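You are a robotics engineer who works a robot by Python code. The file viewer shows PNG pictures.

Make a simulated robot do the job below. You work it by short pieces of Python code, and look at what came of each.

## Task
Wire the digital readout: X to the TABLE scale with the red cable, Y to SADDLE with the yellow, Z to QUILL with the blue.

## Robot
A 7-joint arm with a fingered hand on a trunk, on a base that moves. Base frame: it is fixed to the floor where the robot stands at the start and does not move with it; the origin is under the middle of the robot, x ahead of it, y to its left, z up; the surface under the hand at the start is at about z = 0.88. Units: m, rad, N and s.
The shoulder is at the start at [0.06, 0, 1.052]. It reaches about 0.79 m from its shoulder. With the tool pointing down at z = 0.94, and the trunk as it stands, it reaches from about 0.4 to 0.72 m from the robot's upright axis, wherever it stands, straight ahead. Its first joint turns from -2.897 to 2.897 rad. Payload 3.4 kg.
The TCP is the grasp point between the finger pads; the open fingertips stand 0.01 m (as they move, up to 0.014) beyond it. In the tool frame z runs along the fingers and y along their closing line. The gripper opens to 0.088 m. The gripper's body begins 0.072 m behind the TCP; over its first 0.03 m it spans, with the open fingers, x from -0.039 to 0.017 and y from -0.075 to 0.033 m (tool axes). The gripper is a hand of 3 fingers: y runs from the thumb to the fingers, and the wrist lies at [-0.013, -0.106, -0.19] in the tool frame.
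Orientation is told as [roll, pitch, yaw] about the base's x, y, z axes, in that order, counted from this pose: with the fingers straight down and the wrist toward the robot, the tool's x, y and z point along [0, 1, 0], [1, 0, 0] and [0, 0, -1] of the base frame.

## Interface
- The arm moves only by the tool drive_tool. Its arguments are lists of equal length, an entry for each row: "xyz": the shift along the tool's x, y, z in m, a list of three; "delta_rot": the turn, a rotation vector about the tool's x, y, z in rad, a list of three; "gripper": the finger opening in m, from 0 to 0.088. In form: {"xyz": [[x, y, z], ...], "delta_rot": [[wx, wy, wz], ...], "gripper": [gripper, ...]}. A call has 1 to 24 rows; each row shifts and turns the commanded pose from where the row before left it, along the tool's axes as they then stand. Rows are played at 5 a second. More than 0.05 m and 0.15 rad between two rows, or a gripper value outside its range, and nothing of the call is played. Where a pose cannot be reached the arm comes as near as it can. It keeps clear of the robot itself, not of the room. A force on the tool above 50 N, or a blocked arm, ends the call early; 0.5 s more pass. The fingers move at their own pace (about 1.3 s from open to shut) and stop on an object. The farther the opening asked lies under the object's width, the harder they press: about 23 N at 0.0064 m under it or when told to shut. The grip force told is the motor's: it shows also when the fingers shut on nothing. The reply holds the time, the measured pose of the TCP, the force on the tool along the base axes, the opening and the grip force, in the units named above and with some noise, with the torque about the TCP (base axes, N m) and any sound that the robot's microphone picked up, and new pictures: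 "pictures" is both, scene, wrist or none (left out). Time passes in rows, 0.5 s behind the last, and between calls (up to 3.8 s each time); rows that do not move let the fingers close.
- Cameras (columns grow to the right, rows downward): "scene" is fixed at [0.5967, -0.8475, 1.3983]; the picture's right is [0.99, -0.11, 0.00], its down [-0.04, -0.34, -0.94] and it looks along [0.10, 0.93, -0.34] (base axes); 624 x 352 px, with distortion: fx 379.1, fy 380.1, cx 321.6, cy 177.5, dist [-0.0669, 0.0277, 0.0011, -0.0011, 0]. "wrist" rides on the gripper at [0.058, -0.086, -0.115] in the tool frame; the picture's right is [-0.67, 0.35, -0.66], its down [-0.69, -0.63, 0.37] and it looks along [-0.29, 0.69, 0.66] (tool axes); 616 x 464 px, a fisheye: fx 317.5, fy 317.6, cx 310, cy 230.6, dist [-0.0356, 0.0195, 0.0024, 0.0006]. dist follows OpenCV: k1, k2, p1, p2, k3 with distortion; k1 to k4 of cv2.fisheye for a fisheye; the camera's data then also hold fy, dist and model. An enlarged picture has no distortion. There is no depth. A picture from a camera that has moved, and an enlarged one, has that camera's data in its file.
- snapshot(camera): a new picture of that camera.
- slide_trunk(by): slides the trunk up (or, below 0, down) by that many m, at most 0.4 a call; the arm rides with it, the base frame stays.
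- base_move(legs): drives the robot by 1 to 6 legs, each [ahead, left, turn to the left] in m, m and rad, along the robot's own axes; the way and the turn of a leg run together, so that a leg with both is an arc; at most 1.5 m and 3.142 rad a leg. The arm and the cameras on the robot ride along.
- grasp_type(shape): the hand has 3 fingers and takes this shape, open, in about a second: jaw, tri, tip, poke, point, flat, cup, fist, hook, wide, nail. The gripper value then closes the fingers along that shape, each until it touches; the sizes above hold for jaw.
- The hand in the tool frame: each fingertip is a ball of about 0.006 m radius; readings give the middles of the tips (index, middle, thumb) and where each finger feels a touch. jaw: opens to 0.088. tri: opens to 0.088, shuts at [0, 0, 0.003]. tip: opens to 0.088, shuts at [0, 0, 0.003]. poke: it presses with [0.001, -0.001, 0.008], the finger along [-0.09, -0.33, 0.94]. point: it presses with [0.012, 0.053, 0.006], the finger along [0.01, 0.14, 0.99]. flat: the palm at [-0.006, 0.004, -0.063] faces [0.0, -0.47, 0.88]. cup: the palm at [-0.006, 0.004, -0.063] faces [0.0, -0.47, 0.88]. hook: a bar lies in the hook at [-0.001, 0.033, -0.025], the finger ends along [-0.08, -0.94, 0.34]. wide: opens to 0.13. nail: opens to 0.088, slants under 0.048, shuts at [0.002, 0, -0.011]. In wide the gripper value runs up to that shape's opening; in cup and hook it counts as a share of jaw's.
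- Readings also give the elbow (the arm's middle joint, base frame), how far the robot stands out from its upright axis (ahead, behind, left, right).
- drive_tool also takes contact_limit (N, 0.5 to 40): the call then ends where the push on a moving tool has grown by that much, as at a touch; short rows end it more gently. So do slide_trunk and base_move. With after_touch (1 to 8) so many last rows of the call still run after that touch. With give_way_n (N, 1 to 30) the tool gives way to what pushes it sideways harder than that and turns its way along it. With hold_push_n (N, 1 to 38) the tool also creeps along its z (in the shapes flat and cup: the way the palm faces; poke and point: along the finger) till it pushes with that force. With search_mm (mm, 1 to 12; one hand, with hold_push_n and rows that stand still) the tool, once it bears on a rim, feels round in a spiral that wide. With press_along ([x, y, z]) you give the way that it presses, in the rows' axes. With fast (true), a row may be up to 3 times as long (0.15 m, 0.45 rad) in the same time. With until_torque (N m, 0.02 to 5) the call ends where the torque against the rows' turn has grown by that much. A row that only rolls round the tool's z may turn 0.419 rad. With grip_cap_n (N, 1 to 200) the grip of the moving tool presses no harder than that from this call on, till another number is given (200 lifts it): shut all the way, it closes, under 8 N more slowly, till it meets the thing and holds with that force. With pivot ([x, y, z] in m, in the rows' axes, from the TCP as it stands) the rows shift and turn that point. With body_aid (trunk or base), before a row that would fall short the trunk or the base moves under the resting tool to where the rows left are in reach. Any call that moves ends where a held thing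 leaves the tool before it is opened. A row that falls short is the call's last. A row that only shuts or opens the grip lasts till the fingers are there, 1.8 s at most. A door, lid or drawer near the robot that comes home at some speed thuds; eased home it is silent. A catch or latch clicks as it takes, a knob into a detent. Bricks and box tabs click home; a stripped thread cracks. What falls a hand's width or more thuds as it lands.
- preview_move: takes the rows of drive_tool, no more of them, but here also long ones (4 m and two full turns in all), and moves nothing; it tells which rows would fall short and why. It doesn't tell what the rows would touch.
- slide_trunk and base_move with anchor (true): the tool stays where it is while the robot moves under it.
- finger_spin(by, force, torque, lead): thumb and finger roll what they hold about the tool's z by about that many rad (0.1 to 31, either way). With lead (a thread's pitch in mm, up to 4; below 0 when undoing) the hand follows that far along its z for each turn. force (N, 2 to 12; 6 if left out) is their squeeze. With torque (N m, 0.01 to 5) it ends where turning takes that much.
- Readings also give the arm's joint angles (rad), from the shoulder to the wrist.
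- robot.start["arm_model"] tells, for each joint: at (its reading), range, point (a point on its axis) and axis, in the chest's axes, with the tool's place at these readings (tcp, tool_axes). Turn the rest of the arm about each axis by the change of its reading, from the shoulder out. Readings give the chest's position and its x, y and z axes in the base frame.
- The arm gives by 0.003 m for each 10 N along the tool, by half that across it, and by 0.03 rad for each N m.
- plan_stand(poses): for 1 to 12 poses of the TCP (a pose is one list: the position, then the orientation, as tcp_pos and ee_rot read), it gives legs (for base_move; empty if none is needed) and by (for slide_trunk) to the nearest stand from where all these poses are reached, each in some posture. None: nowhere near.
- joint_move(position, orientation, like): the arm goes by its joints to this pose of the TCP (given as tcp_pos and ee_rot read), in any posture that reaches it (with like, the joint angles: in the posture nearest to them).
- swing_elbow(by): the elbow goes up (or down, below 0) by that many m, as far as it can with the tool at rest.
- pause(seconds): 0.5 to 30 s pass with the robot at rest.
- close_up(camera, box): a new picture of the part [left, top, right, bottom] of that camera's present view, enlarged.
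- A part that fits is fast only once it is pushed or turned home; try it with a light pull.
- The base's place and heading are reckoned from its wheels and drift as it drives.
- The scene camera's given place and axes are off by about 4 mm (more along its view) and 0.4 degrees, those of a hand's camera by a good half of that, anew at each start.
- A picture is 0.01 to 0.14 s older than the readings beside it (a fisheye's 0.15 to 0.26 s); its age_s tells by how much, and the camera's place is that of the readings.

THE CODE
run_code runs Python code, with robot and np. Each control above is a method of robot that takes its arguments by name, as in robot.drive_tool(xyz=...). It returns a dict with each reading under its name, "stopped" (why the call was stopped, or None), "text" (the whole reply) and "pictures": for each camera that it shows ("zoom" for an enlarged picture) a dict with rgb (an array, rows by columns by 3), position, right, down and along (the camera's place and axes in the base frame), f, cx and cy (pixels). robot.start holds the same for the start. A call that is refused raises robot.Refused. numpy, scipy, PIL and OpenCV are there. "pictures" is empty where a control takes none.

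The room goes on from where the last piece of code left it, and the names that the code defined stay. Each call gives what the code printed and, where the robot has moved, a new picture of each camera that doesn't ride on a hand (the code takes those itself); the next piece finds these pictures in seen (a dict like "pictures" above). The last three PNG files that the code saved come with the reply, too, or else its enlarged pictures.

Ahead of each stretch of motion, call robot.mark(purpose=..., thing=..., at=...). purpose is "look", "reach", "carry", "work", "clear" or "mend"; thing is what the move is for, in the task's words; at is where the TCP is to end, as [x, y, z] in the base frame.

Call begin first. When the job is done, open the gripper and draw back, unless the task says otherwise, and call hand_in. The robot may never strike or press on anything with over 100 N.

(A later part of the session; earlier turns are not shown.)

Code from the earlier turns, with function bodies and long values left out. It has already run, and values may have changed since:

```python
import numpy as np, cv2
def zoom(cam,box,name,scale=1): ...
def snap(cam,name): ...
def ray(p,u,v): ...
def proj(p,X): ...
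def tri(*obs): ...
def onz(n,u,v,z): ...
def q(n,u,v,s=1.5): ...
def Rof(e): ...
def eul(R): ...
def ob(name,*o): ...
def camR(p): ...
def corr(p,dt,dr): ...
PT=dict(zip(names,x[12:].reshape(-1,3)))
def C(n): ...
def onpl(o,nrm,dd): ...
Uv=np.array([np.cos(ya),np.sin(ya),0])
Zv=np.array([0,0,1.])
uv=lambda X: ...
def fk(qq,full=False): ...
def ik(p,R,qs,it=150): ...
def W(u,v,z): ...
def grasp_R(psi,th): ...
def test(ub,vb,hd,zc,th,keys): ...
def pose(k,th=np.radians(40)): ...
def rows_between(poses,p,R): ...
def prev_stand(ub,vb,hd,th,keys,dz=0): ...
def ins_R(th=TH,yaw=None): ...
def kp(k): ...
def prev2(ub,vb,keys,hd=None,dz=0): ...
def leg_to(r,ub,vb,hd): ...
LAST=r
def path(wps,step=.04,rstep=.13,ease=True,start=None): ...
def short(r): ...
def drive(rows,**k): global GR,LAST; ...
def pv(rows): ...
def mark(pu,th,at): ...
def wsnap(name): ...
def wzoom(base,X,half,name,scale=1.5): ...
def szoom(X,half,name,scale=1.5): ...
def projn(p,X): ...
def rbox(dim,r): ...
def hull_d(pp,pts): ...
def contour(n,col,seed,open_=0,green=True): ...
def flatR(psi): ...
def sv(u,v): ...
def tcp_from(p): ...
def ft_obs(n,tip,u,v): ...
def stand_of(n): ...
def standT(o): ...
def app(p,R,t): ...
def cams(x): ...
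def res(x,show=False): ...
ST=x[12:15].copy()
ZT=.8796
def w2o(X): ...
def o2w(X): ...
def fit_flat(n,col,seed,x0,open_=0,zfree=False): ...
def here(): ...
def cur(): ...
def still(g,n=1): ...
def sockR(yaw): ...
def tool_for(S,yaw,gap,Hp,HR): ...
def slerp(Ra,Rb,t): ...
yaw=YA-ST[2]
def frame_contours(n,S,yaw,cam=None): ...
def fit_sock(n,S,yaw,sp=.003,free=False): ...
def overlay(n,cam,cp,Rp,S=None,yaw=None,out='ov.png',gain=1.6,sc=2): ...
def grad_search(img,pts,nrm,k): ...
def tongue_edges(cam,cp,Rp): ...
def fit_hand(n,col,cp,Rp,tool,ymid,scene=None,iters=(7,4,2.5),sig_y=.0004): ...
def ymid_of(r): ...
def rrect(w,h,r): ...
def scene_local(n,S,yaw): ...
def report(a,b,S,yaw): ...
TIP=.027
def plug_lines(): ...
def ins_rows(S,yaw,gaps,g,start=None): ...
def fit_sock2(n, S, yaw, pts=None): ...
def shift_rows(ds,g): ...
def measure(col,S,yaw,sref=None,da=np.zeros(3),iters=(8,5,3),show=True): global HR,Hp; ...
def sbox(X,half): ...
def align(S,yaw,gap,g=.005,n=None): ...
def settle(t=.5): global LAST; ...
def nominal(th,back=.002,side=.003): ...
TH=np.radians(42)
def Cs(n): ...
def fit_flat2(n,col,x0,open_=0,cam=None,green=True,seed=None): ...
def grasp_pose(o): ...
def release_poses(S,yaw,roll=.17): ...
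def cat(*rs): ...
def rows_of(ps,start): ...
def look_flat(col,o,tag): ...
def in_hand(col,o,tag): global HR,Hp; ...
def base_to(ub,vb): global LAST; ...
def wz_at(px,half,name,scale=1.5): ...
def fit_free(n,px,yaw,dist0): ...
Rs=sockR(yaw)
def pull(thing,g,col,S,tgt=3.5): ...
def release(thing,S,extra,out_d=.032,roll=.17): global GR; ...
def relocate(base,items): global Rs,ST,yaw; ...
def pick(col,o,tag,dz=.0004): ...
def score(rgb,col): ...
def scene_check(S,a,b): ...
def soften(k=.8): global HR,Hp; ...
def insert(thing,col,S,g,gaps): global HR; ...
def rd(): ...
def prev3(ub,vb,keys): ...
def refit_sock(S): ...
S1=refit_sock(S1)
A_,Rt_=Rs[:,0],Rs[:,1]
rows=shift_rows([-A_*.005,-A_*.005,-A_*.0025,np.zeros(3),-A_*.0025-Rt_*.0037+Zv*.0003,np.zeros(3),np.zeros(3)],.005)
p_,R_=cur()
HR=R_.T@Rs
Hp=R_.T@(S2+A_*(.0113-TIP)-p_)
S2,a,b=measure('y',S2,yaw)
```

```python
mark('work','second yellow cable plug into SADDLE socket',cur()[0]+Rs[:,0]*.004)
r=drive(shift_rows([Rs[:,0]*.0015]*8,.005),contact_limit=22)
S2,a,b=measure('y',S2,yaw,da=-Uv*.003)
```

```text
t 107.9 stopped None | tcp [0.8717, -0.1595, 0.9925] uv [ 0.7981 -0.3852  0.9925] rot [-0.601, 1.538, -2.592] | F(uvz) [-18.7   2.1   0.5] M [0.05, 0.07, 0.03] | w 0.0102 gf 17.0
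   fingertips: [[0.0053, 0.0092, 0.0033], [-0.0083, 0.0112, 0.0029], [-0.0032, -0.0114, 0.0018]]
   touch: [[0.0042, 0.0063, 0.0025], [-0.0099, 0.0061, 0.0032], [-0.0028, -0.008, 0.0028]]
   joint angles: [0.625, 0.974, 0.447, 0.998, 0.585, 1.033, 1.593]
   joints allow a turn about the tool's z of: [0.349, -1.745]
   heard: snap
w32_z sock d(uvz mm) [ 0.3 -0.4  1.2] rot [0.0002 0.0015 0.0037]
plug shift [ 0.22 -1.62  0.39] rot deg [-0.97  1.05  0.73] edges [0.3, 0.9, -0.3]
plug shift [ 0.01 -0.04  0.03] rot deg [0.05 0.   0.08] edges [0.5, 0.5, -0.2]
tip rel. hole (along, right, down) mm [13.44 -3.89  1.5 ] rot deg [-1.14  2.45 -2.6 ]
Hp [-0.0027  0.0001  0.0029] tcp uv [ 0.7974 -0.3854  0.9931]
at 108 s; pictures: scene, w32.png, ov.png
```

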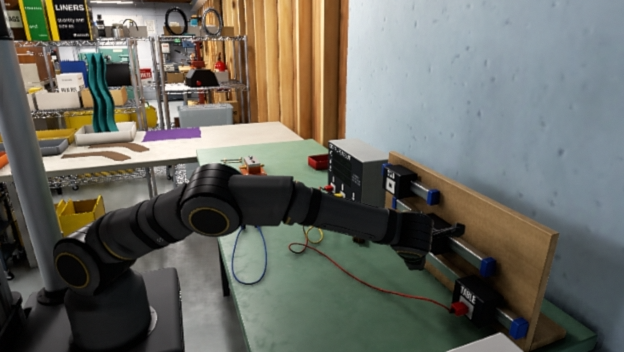

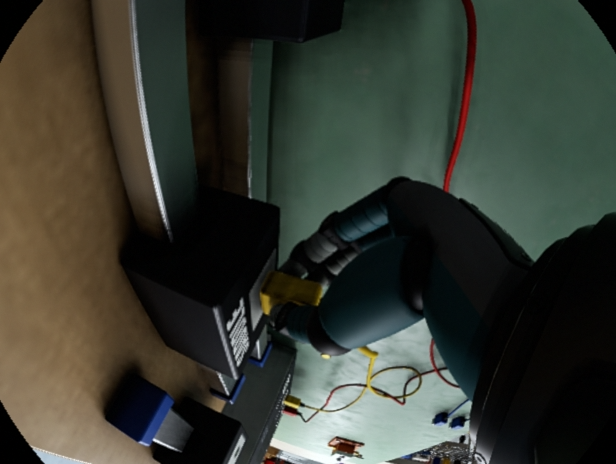

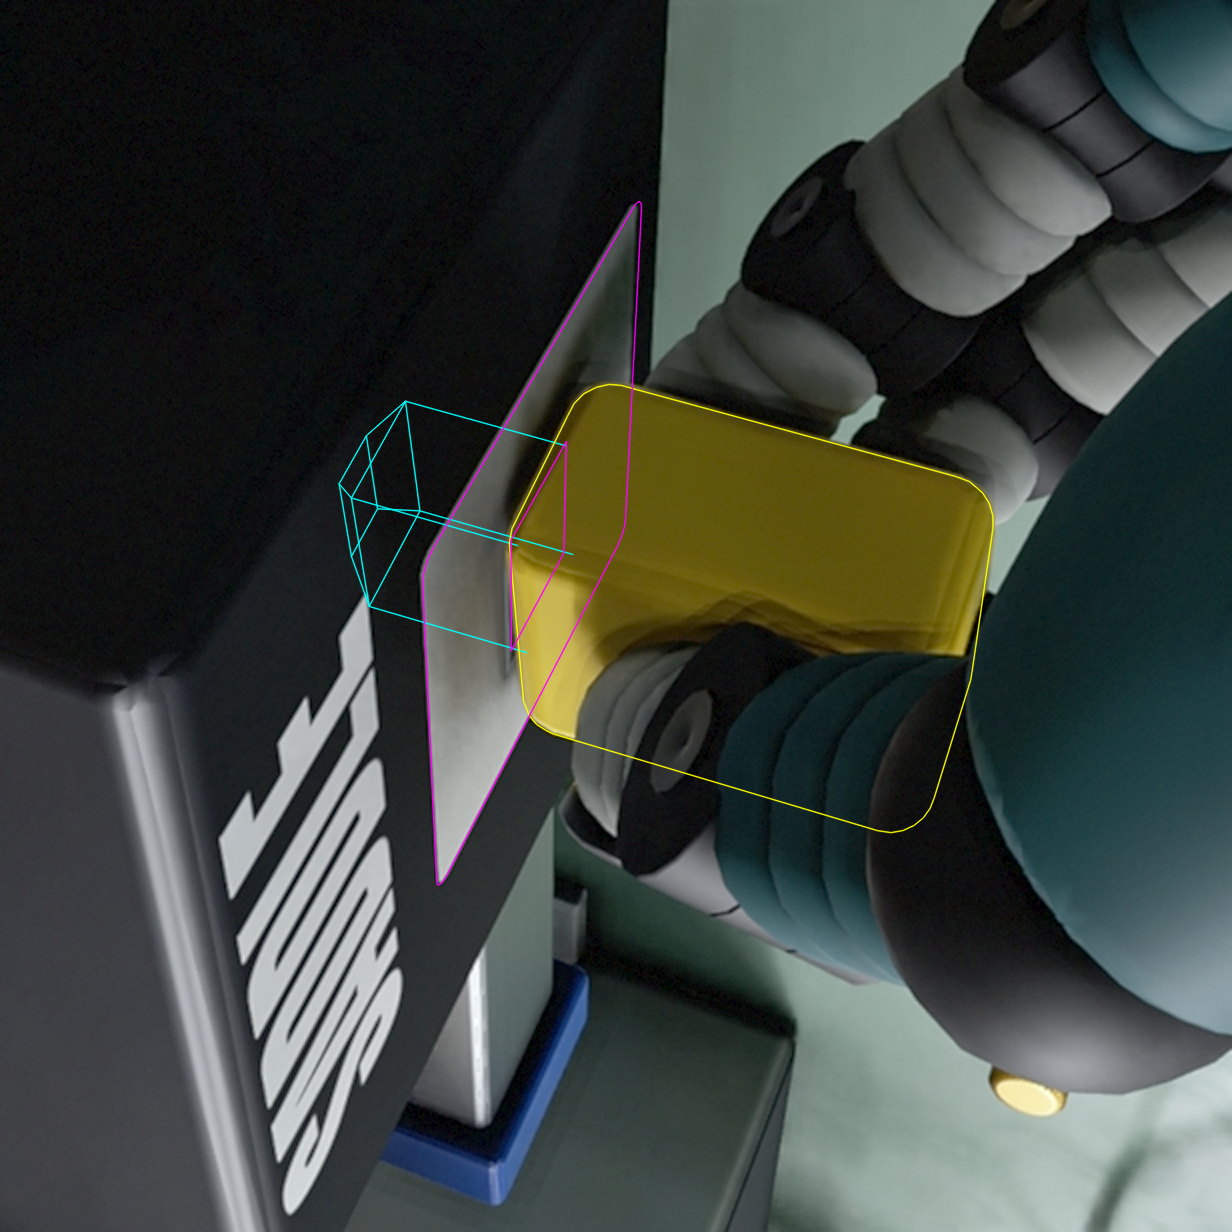

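```python
S2,a,b=pull('yellow plug in SADDLE socket',.005,'y',S2,4)
```

```text
back 0.013379352494237808
t 109.2 stopped None | tcp [0.869, -0.1592, 0.9951] uv [ 0.7956 -0.3842  0.9951] rot [-0.483, 1.542, -2.483] | F(uvz) [7.1 0.7 0. ] M [-0.01, -0.02, -0.03] | w 0.0102 gf 17.1
   mean force: [5.72, 2.4, 0.46]
   fingertips: [[0.0053, 0.0092, 0.0033], [-0.0083, 0.0112, 0.0029], [-0.001, -0.0121, 0.002]]
   touch: [[0.0059, 0.0073, 0.003], [-0.0092, 0.0063, 0.0028], [-0.0008, -0.0072, 0.0022]]
   joint angles: [0.649, 0.927, 0.457, 1.077, 0.602, 1.0, 1.569]
   joints allow a turn about the tool's z of: [0.349, -1.745]
pull N 6.132994340730062
w33_z sock d(uvz mm) [-0.7  0.4  0.7] rot [0.0007 0.0002 0.0038]
plug shift [-0.9   0.73 -0.35] rot deg [-0.28 -1.9   0.2 ] edges [-0.9, -1.1, 0.4]
plug shift [-0.01  0.02 -0.02] rot deg [ 0.02 -0.06 -0.05] edges [-0.9, -1.0, 0.4]
tip rel. hole (along, right, down) mm [13.3  -2.54  0.92] rot deg [-1.47  0.69 -1.86]
Hp [-0.0006 -0.0003  0.0037] tcp uv [ 0.7944 -0.3853  0.9949]
at 109 s; pictures: scene, w33.png, ov.png
```

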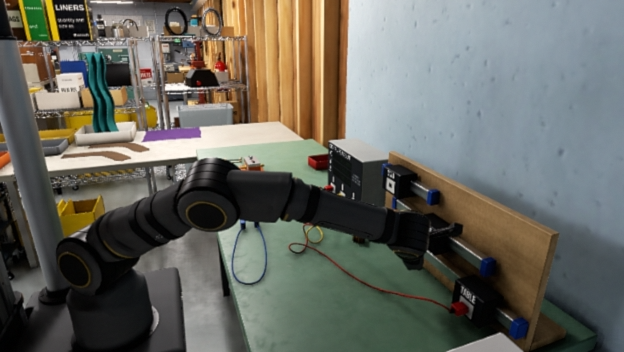

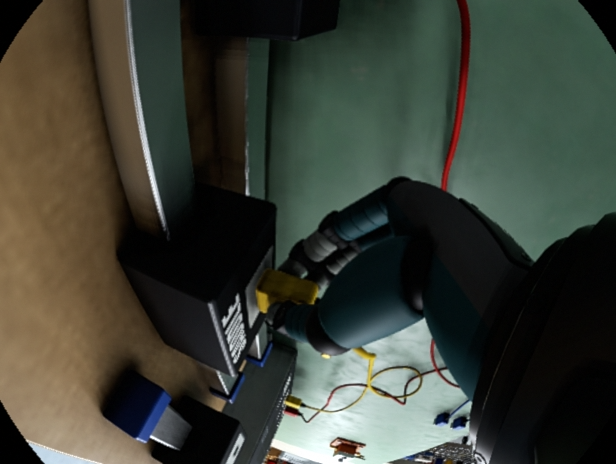

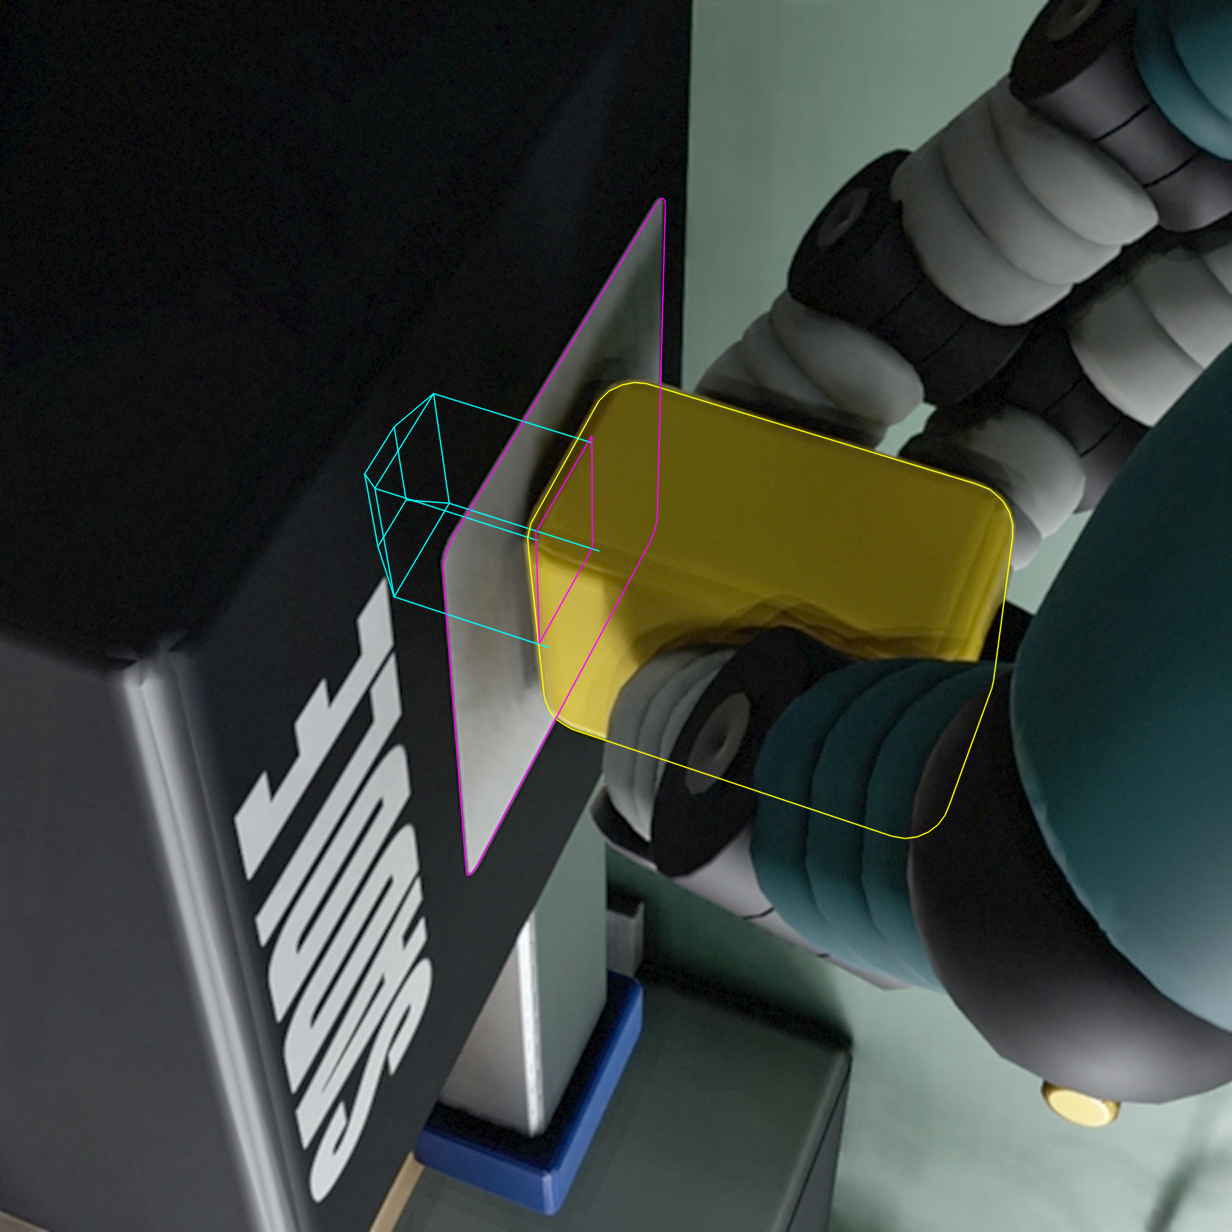

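```python
ob2=fit_flat2('w_blue','b',np.r_[PT['b2'][:2],1.72],7,cam=C('w_blue'));ob1=fit_flat2('w_blue','b',np.r_[PT['b1'][:2],1.72],7,cam=C('w_blue'))
xb2=np.r_[w2o(np.r_[ob2[:2],0])[:2],ob2[2]-ST[2]];xb1=np.r_[w2o(np.r_[ob1[:2],0])[:2],ob1[2]-ST[2]]
def grasp_pose(o):
    pd=np.array([np.cos(o[2]),np.sin(o[2]),0]);return np.r_[o[:2],ZT+.0165]-.0033*pd,grasp_R(o[2],TH)
gp,gR=grasp_pose(xb2);pd=flatR(xb2[2])[:,0]
release('yellow cable plug in SADDLE socket',S2,lambda p,R:[(p+W(-.03,-.01,.018),slerp(R,gR,.05),.026)],roll=.05)
GR=.026;p_,R_=cur();hov=gp+Zv*.04-pd*.022
rows=cat(path([(W(.66,-.385,1.045),slerp(R_,gR,.25),.026),(W(.555,-.14,1.02),slerp(R_,gR,.8),.026),(hov,gR,.026)],step=.036),still(.026,2));pv(rows)
zoom('scene',[215,170,480,330],'s_c',1.5)
```

```text
w_blue [0.5032 0.1751] deg 98.2 [-0.2  0.1  0.4]
w_blue [0.4637 0.1693] deg 98.0 [-0.1  0.2  0.5]
8 rows: every row is in reach
t 111.2 stopped None | tcp [0.8338, -0.2102, 1.0129] uv [ 0.7481 -0.424   1.0129] rot [0.899, 1.446, -1.047] | F(uvz) [0.7 0.8 0. ] M [0.01, 0.02, 0.0] | w 0.0273 gf 0.1
   fingertips: [[0.0051, 0.0179, 0.0037], [-0.0092, 0.02, 0.0036], [0.0001, -0.0191, 0.0022]]
   joint angles: [0.789, 0.778, 0.464, 1.25, 0.597, 1.026, 1.395]
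   joints allow a turn about the tool's z of: [0.698, -3.316]
21 rows: every row is in reach
at 111 s; pictures: scene, s_c.png
```

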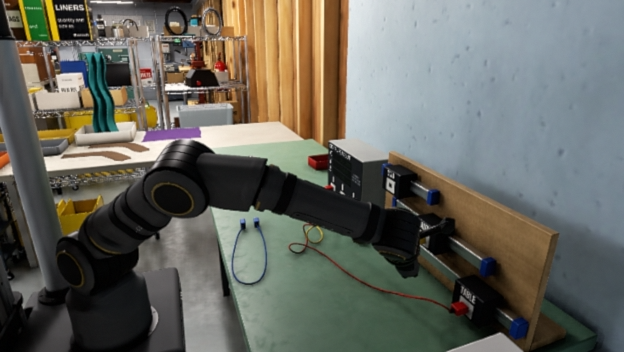

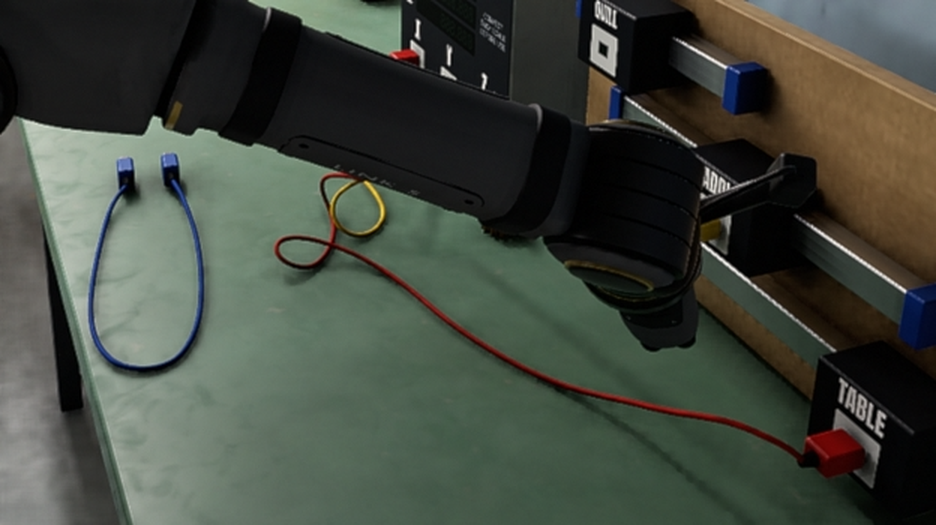

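```python
mark('reach','blue cable plug',gp)
drive(rows)
wsnap('wl');wzoom('wl',np.r_[(xb1[:2]+xb2[:2])/2,.89],80,'wl_z')
o1=fit_flat2('wl_z','b',xb1);o=xb2+(o1-xb1);print(o1-xb1)
overlay('wl_z',C('wl_z'),np.r_[o[:2],ZT+.0111],flatR(o[2]),gain=1);print(cur()[0],LAST['tcp_pos'])
```

```text
t 116.4 stopped None | tcp [0.5072, 0.1472, 0.9364] uv [0.5281 0.0073 0.9364] rot [0.732, 0.002, 0.128] | F(uvz) [ 1.4 -0.8 -0.6] M [0.01, 0.01, 0.0] | w 0.0273 gf 0.0
   mean force: [-0.38, 0.1, 0.0]
   fingertips: [[0.0051, 0.0179, 0.0037], [-0.0092, 0.02, 0.0036], [0.0001, -0.0191, 0.0022]]
   joint angles: [1.194, -0.621, 1.841, 2.313, 2.452, 0.424, -0.963]
   joints allow a turn about the tool's z of: [0.698, -2.618]
wl_z [0.4647 0.1678] deg 97.7 [0.2 0.7 1. ]
[-0.00037629  0.0005721   0.01261835]
[0.50595901 0.14755186 0.93830156] [0.5072, 0.1472, 0.9364]
at 116 s; pictures: scene, wl.png, wl_z.png, ov.png
```

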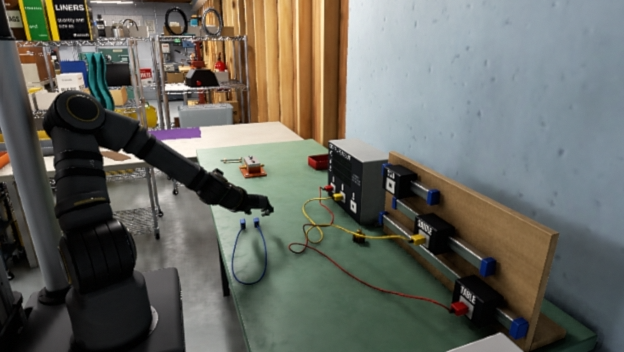

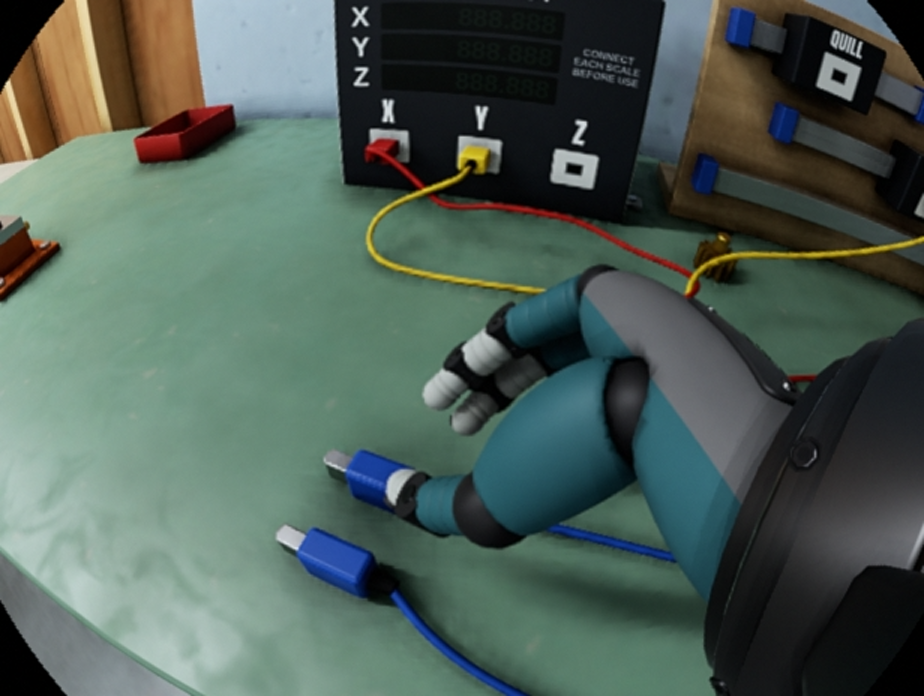

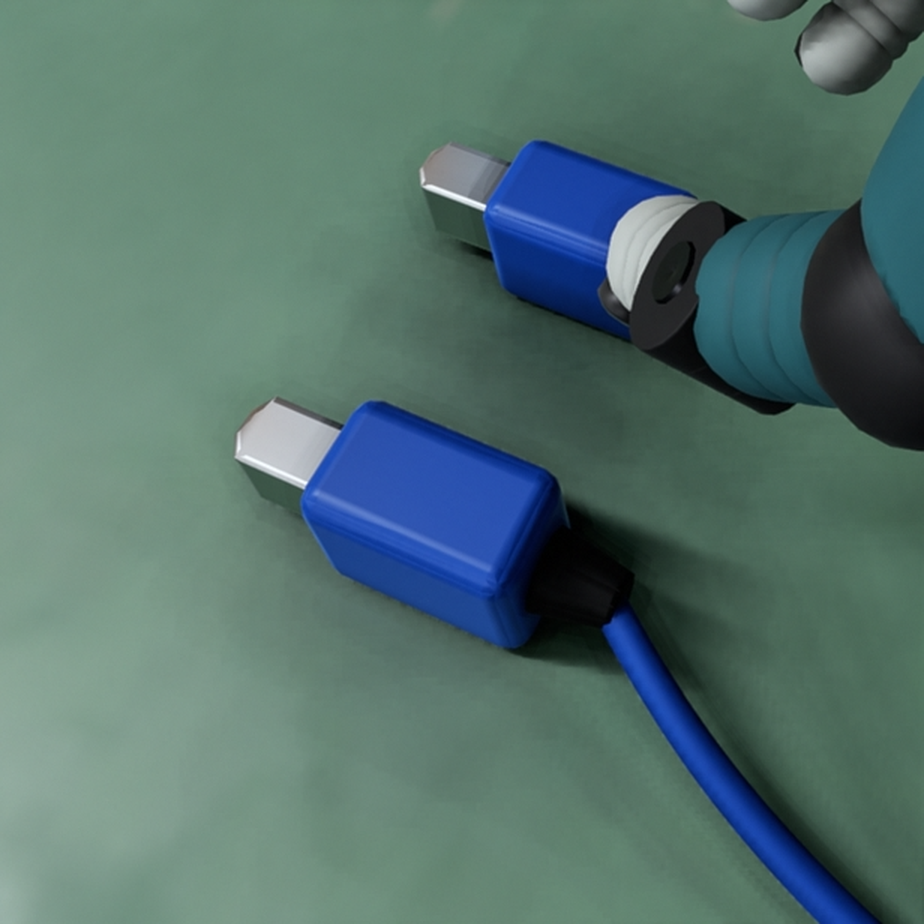

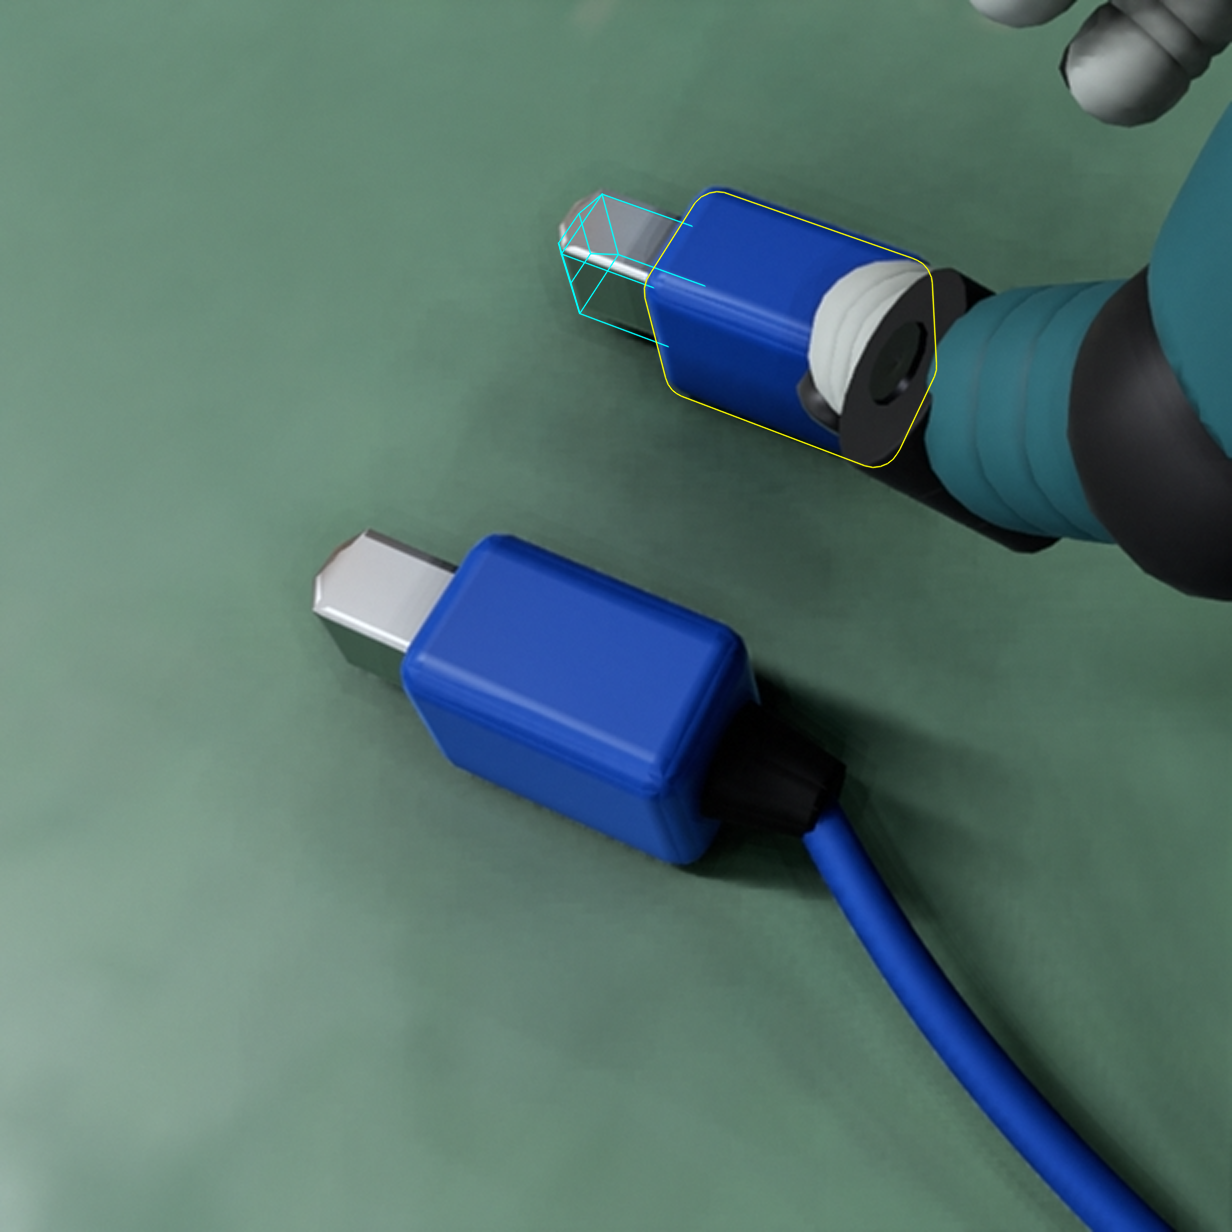

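```python
o[:2]+=flatR(o[2])[:2,2]*.0005
gp,gR=grasp_pose(o);Hn,HRn=nominal(TH,.003,.005);SZ=w2o(PT['Z']);pp,pR=tool_for(SZ,yaw,.007,Hn,HRn)
ps=[(gp,gR),(gp+Zv*.05,gR),(W(.62,.02,1.01),slerp(gR,pR,.5)),(pp+W(-.02,0,.05),pR),(pp,pR),(pp+Uv*.03,pR)]
xyz,dr=rows_between(ps,*cur());print(robot.preview_move(xyz=xyz,delta_rot=dr,gripper=[.005]*len(xyz))['text'].split('\n')[0])
zoom('scene',[280,178,430,262],'s_c',1.5);zoom('wrist',[230,60,520,240],'wl_c',1.5)
```

```text
every row is in reach
at 116 s; pictures: scene, s_c.png, wl_c.png
```

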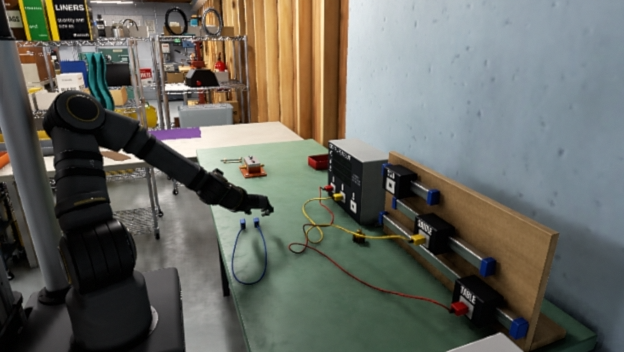

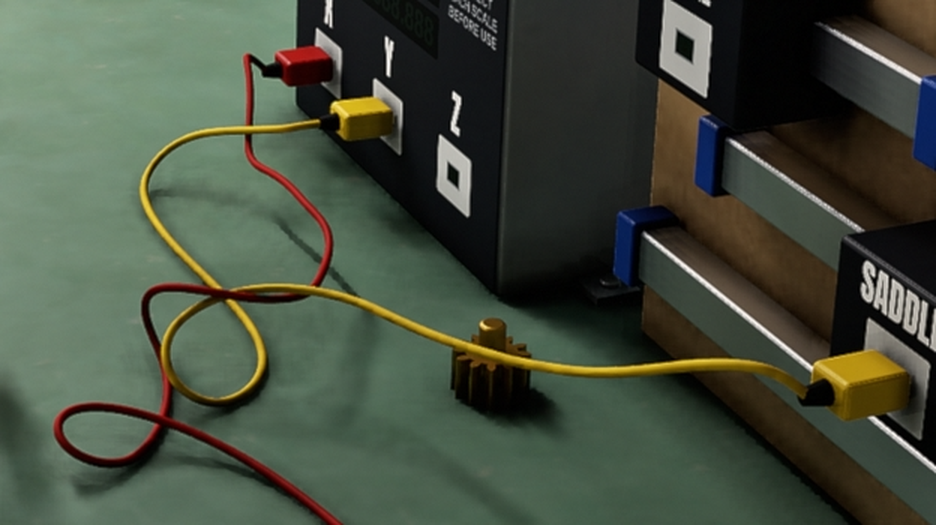

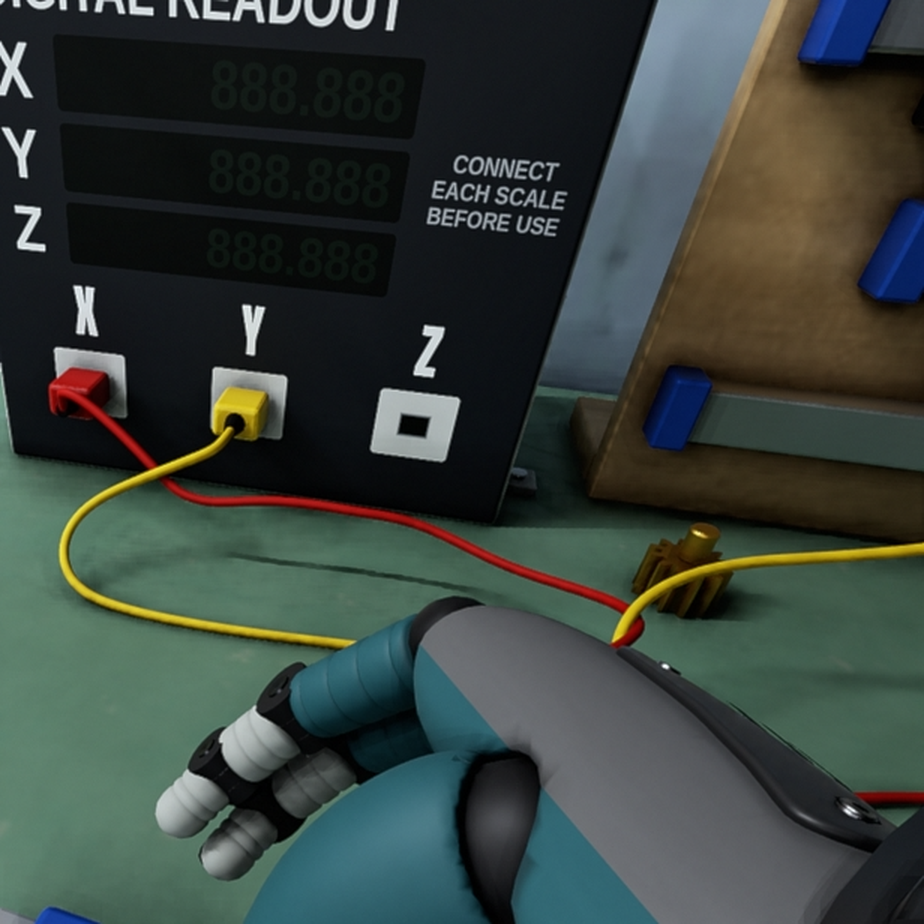

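```python
def dens(pl,n=12):
    pl=np.array(pl,float);return np.concatenate([np.linspace(pl[i],pl[i+1],n,endpoint=False) for i in range(len(pl)-1)]+[pl[-1:]])
def match(wp,sp):
    cw,cs=C('wl_c'),Cs('s_c');out=[];sd=dens(sp);rs=[ray(cs,*sv(*a)) for a in sd]
    for a in wp:
        o1_,d1=ray(cw,*sv(*a));best=None
        for o2_,d2 in rs:
            t=np.linalg.lstsq(np.c_[d1,-d2],o2_-o1_,rcond=None)[0];X1,X2=o1_+d1*t[0],o2_+d2*t[1];e=np.linalg.norm(X1-X2)
            if best is None or e<best[0]: best=(e,(X1+X2)/2)
        out.append(best[1]);print(a,uv(best[1]).round(3),round(best[0],4))
    return np.array(out)
RED=match([(100,415),(165,485),(210,501),(280,500),(350,510),(420,524),(490,558),(560,585),(630,610)],[(247,60),(251,110),(250,155),(290,188),(322,220),(330,248),(321,280),(300,296),(260,298)])
YEL=match([(620,635),(650,595),(700,572),(760,560),(840,554),(920,551)],[(230,295),(260,289),(320,291),(380,312),(440,340),(500,359),(560,370),(640,371),(720,363),(770,371)])
```

```text
(100, 415) [0.765 0.106 0.933] 0.0009
(165, 485) [0.753 0.073 0.911] 0.0004
(210, 501) [0.745 0.051 0.911] 0.0004
(280, 500) [0.74  0.02  0.918] 0.0003
(350, 510) [ 0.743 -0.009  0.917] 0.0003
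(420, 524) [ 0.745 -0.038  0.914] 0.0
(490, 558) [ 0.734 -0.068  0.909] 0.0004
(560, 585) [ 0.716 -0.093  0.911] 0.0003
(630, 610) [ 0.693 -0.112  0.919] 0.0001
(620, 635) [ 0.673 -0.105  0.921] 0.0003
(650, 595) [ 0.696 -0.117  0.924] 0.0
(700, 572) [ 0.759 -0.156  0.903] 0.0
(760, 560) [ 0.77  -0.181  0.906] 0.0002
(840, 554) [ 0.759 -0.202  0.919] 0.0002
(920, 551) [ 0.745 -0.218  0.931] 0.0
at 116 s; pictures: none, as the robot has not moved
```

```python
def pick(col,o,dz=.0004):
    gp,gR=grasp_pose(o);p_,R_=cur();zerr=p_[2]-LAST['tcp_pos'][2];gp=gp+Zv*(.0001+zerr*.6);print('zerr',zerr)
    rows=cat(path([(gp+Zv*.018-flatR(o[2])[:,0]*.003,gR,.026),(gp,gR,.026)],step=.014),still(.026,2));drive(rows)
pick('b',o)
o=look_flat('b',o,'wm')
```

```text
zerr 0.0019015628840822751
t 118.0 stopped None | tcp [0.506, 0.1694, 0.897] uv [0.5328 0.029  0.897 ] rot [0.734, -0.001, 0.14] | F(uvz) [ 0.  -0.2 -0.2] M [-0.02, 0.01, -0.01] | w 0.0273 gf 0.1
   mean force: [-0.22, -0.21, -0.07]
   fingertips: [[0.0051, 0.0179, 0.0037], [-0.0092, 0.02, 0.0036], [0.0001, -0.0191, 0.0022]]
   joint angles: [1.302, -0.819, 1.99, 2.234, 2.594, 0.506, -0.942]
   joints allow a turn about the tool's z of: [0.524, -2.618]
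wm_z [0.5043 0.1716] deg 98.0 [-1.6  0.2  0.8]
tcp rel plug (along, up, toward fingers) mm [-3.1  6.9  0.7] yaw diff 0.0
at 118 s; pictures: scene, wm.png, wm_z.png
```

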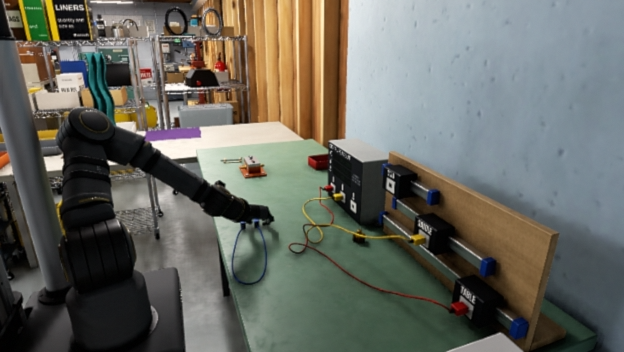

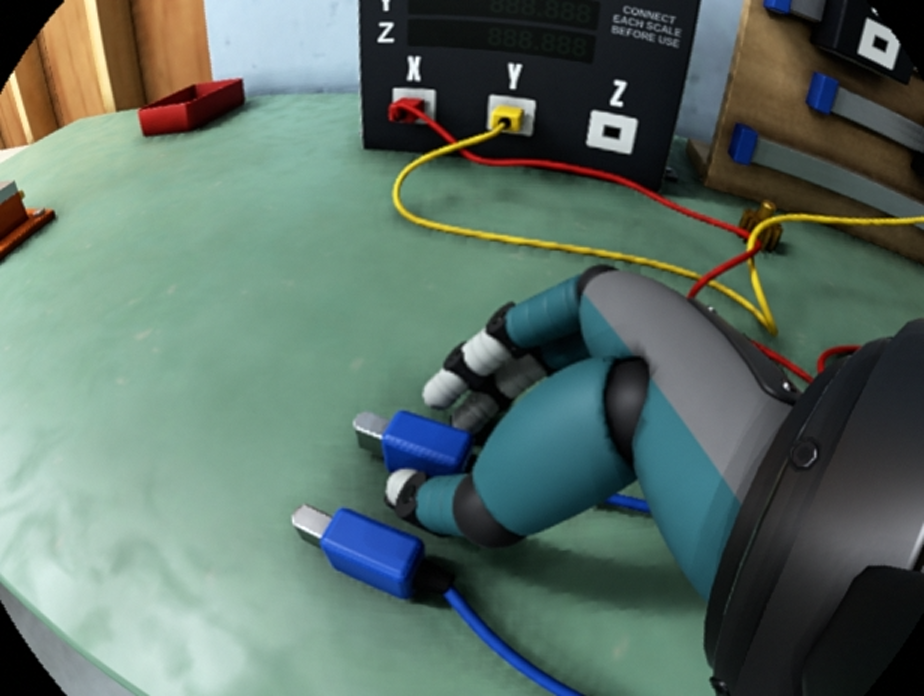

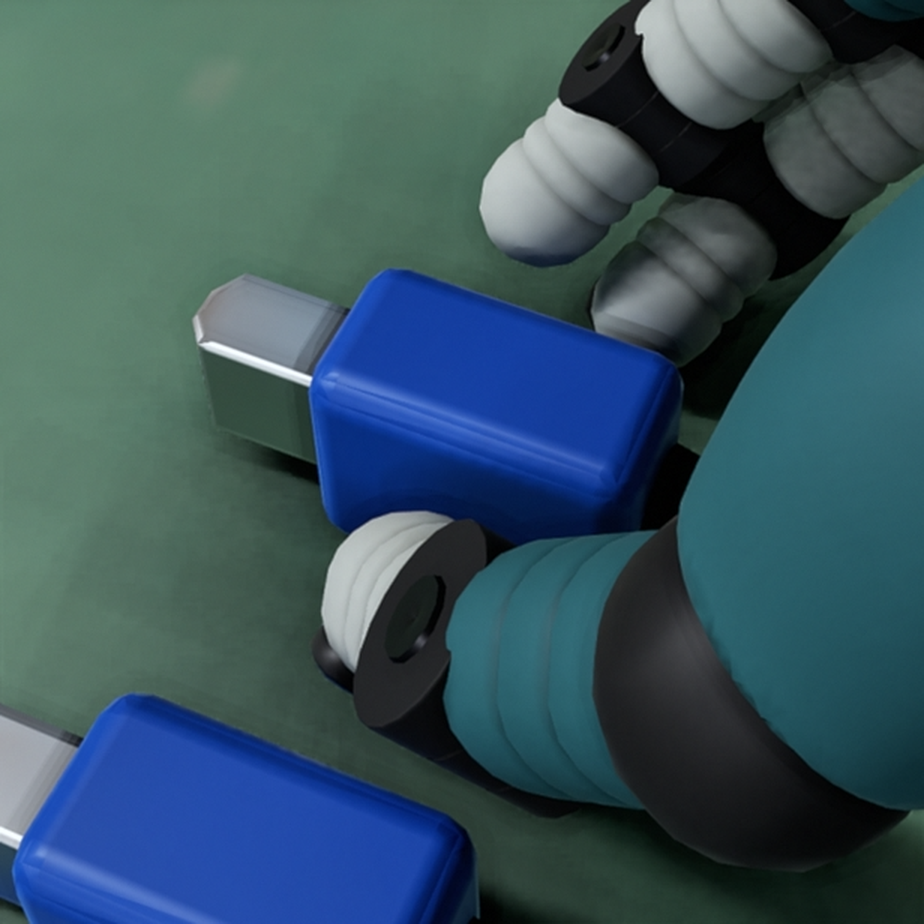

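```python
rows=shift_rows([-Zv*.0013,np.zeros(3)],.024);rows['gripper']=[.022,.005]
drive(rows,grip_cap_n=17)
in_hand('b',o,'wn')
wzoom('wn',SZ,25,'wn_Z');print(uv(fit_sock2('wn_Z',SZ,yaw)[:3]),uv(SZ))
GR=.005;SZ[2]=.9245
p_,R_=cur();pp,pR=tool_for(SZ+Zv*.0012,yaw,.007,Hp,HR);print(uv(pp))
rows=cat(path([(p_+W(.004,-.006,.045),slerp(R_,pR,.04),.005),(W(.64,-.01,1.015),slerp(R_,pR,.55),.005),(pp+W(-.012,-.022,.065),slerp(R_,pR,.97),.005),(pp+W(-.001,-.022,.012),pR,.005),(pp,pR,.005)],step=.034),still(.005,2));pv(rows)
```

```text
t 119.4 stopped None | tcp [0.5059, 0.1687, 0.8956] uv [0.5325 0.0283 0.8956] rot [0.731, 0.0, 0.138] | F(uvz) [ 0.8 -0.3  1.7] M [-0.03, -0.02, -0.03] | w 0.0149 gf 11.9
   fingertips: [[0.0052, 0.0126, 0.003], [-0.0091, 0.0122, 0.0037], [0.0006, -0.0108, 0.0004]]
   touch: [[0.0059, 0.0083, 0.0028], [-0.0098, 0.0089, 0.0043], [-0.0003, -0.0071, 0.0019]]
   joint angles: [1.302, -0.824, 1.99, 2.238, 2.599, 0.511, -0.944]
   joints allow a turn about the tool's z of: [0.524, -2.618]
plug shift [1.08 2.85 1.91] rot deg [-0.51  1.72  1.08] edges [-0.3, 0.6, -1.6]
plug shift [ 0.01 -0.    0.01] rot deg [-0.04  0.08  0.1 ] edges [-0.2, 0.6, -1.6]
Hp [0.0004 0.0007 0.0046] tcp in plug frame [-3.3  3.2 -0.8] theta 40.8 [-0.032 -0.008  0.999]
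wn_Z sock d(uvz mm) [-2.1  2.8  3. ] rot [0.0005 0.0005 0.0011]
[ 0.8147 -0.0294  0.9273] [ 0.8168 -0.0322  0.9243]
[ 0.7795 -0.0346  0.9265]
22 rows: every row is in reach
at 119 s; pictures: scene, wn_z.png, ov.png, wn_Z.png
```

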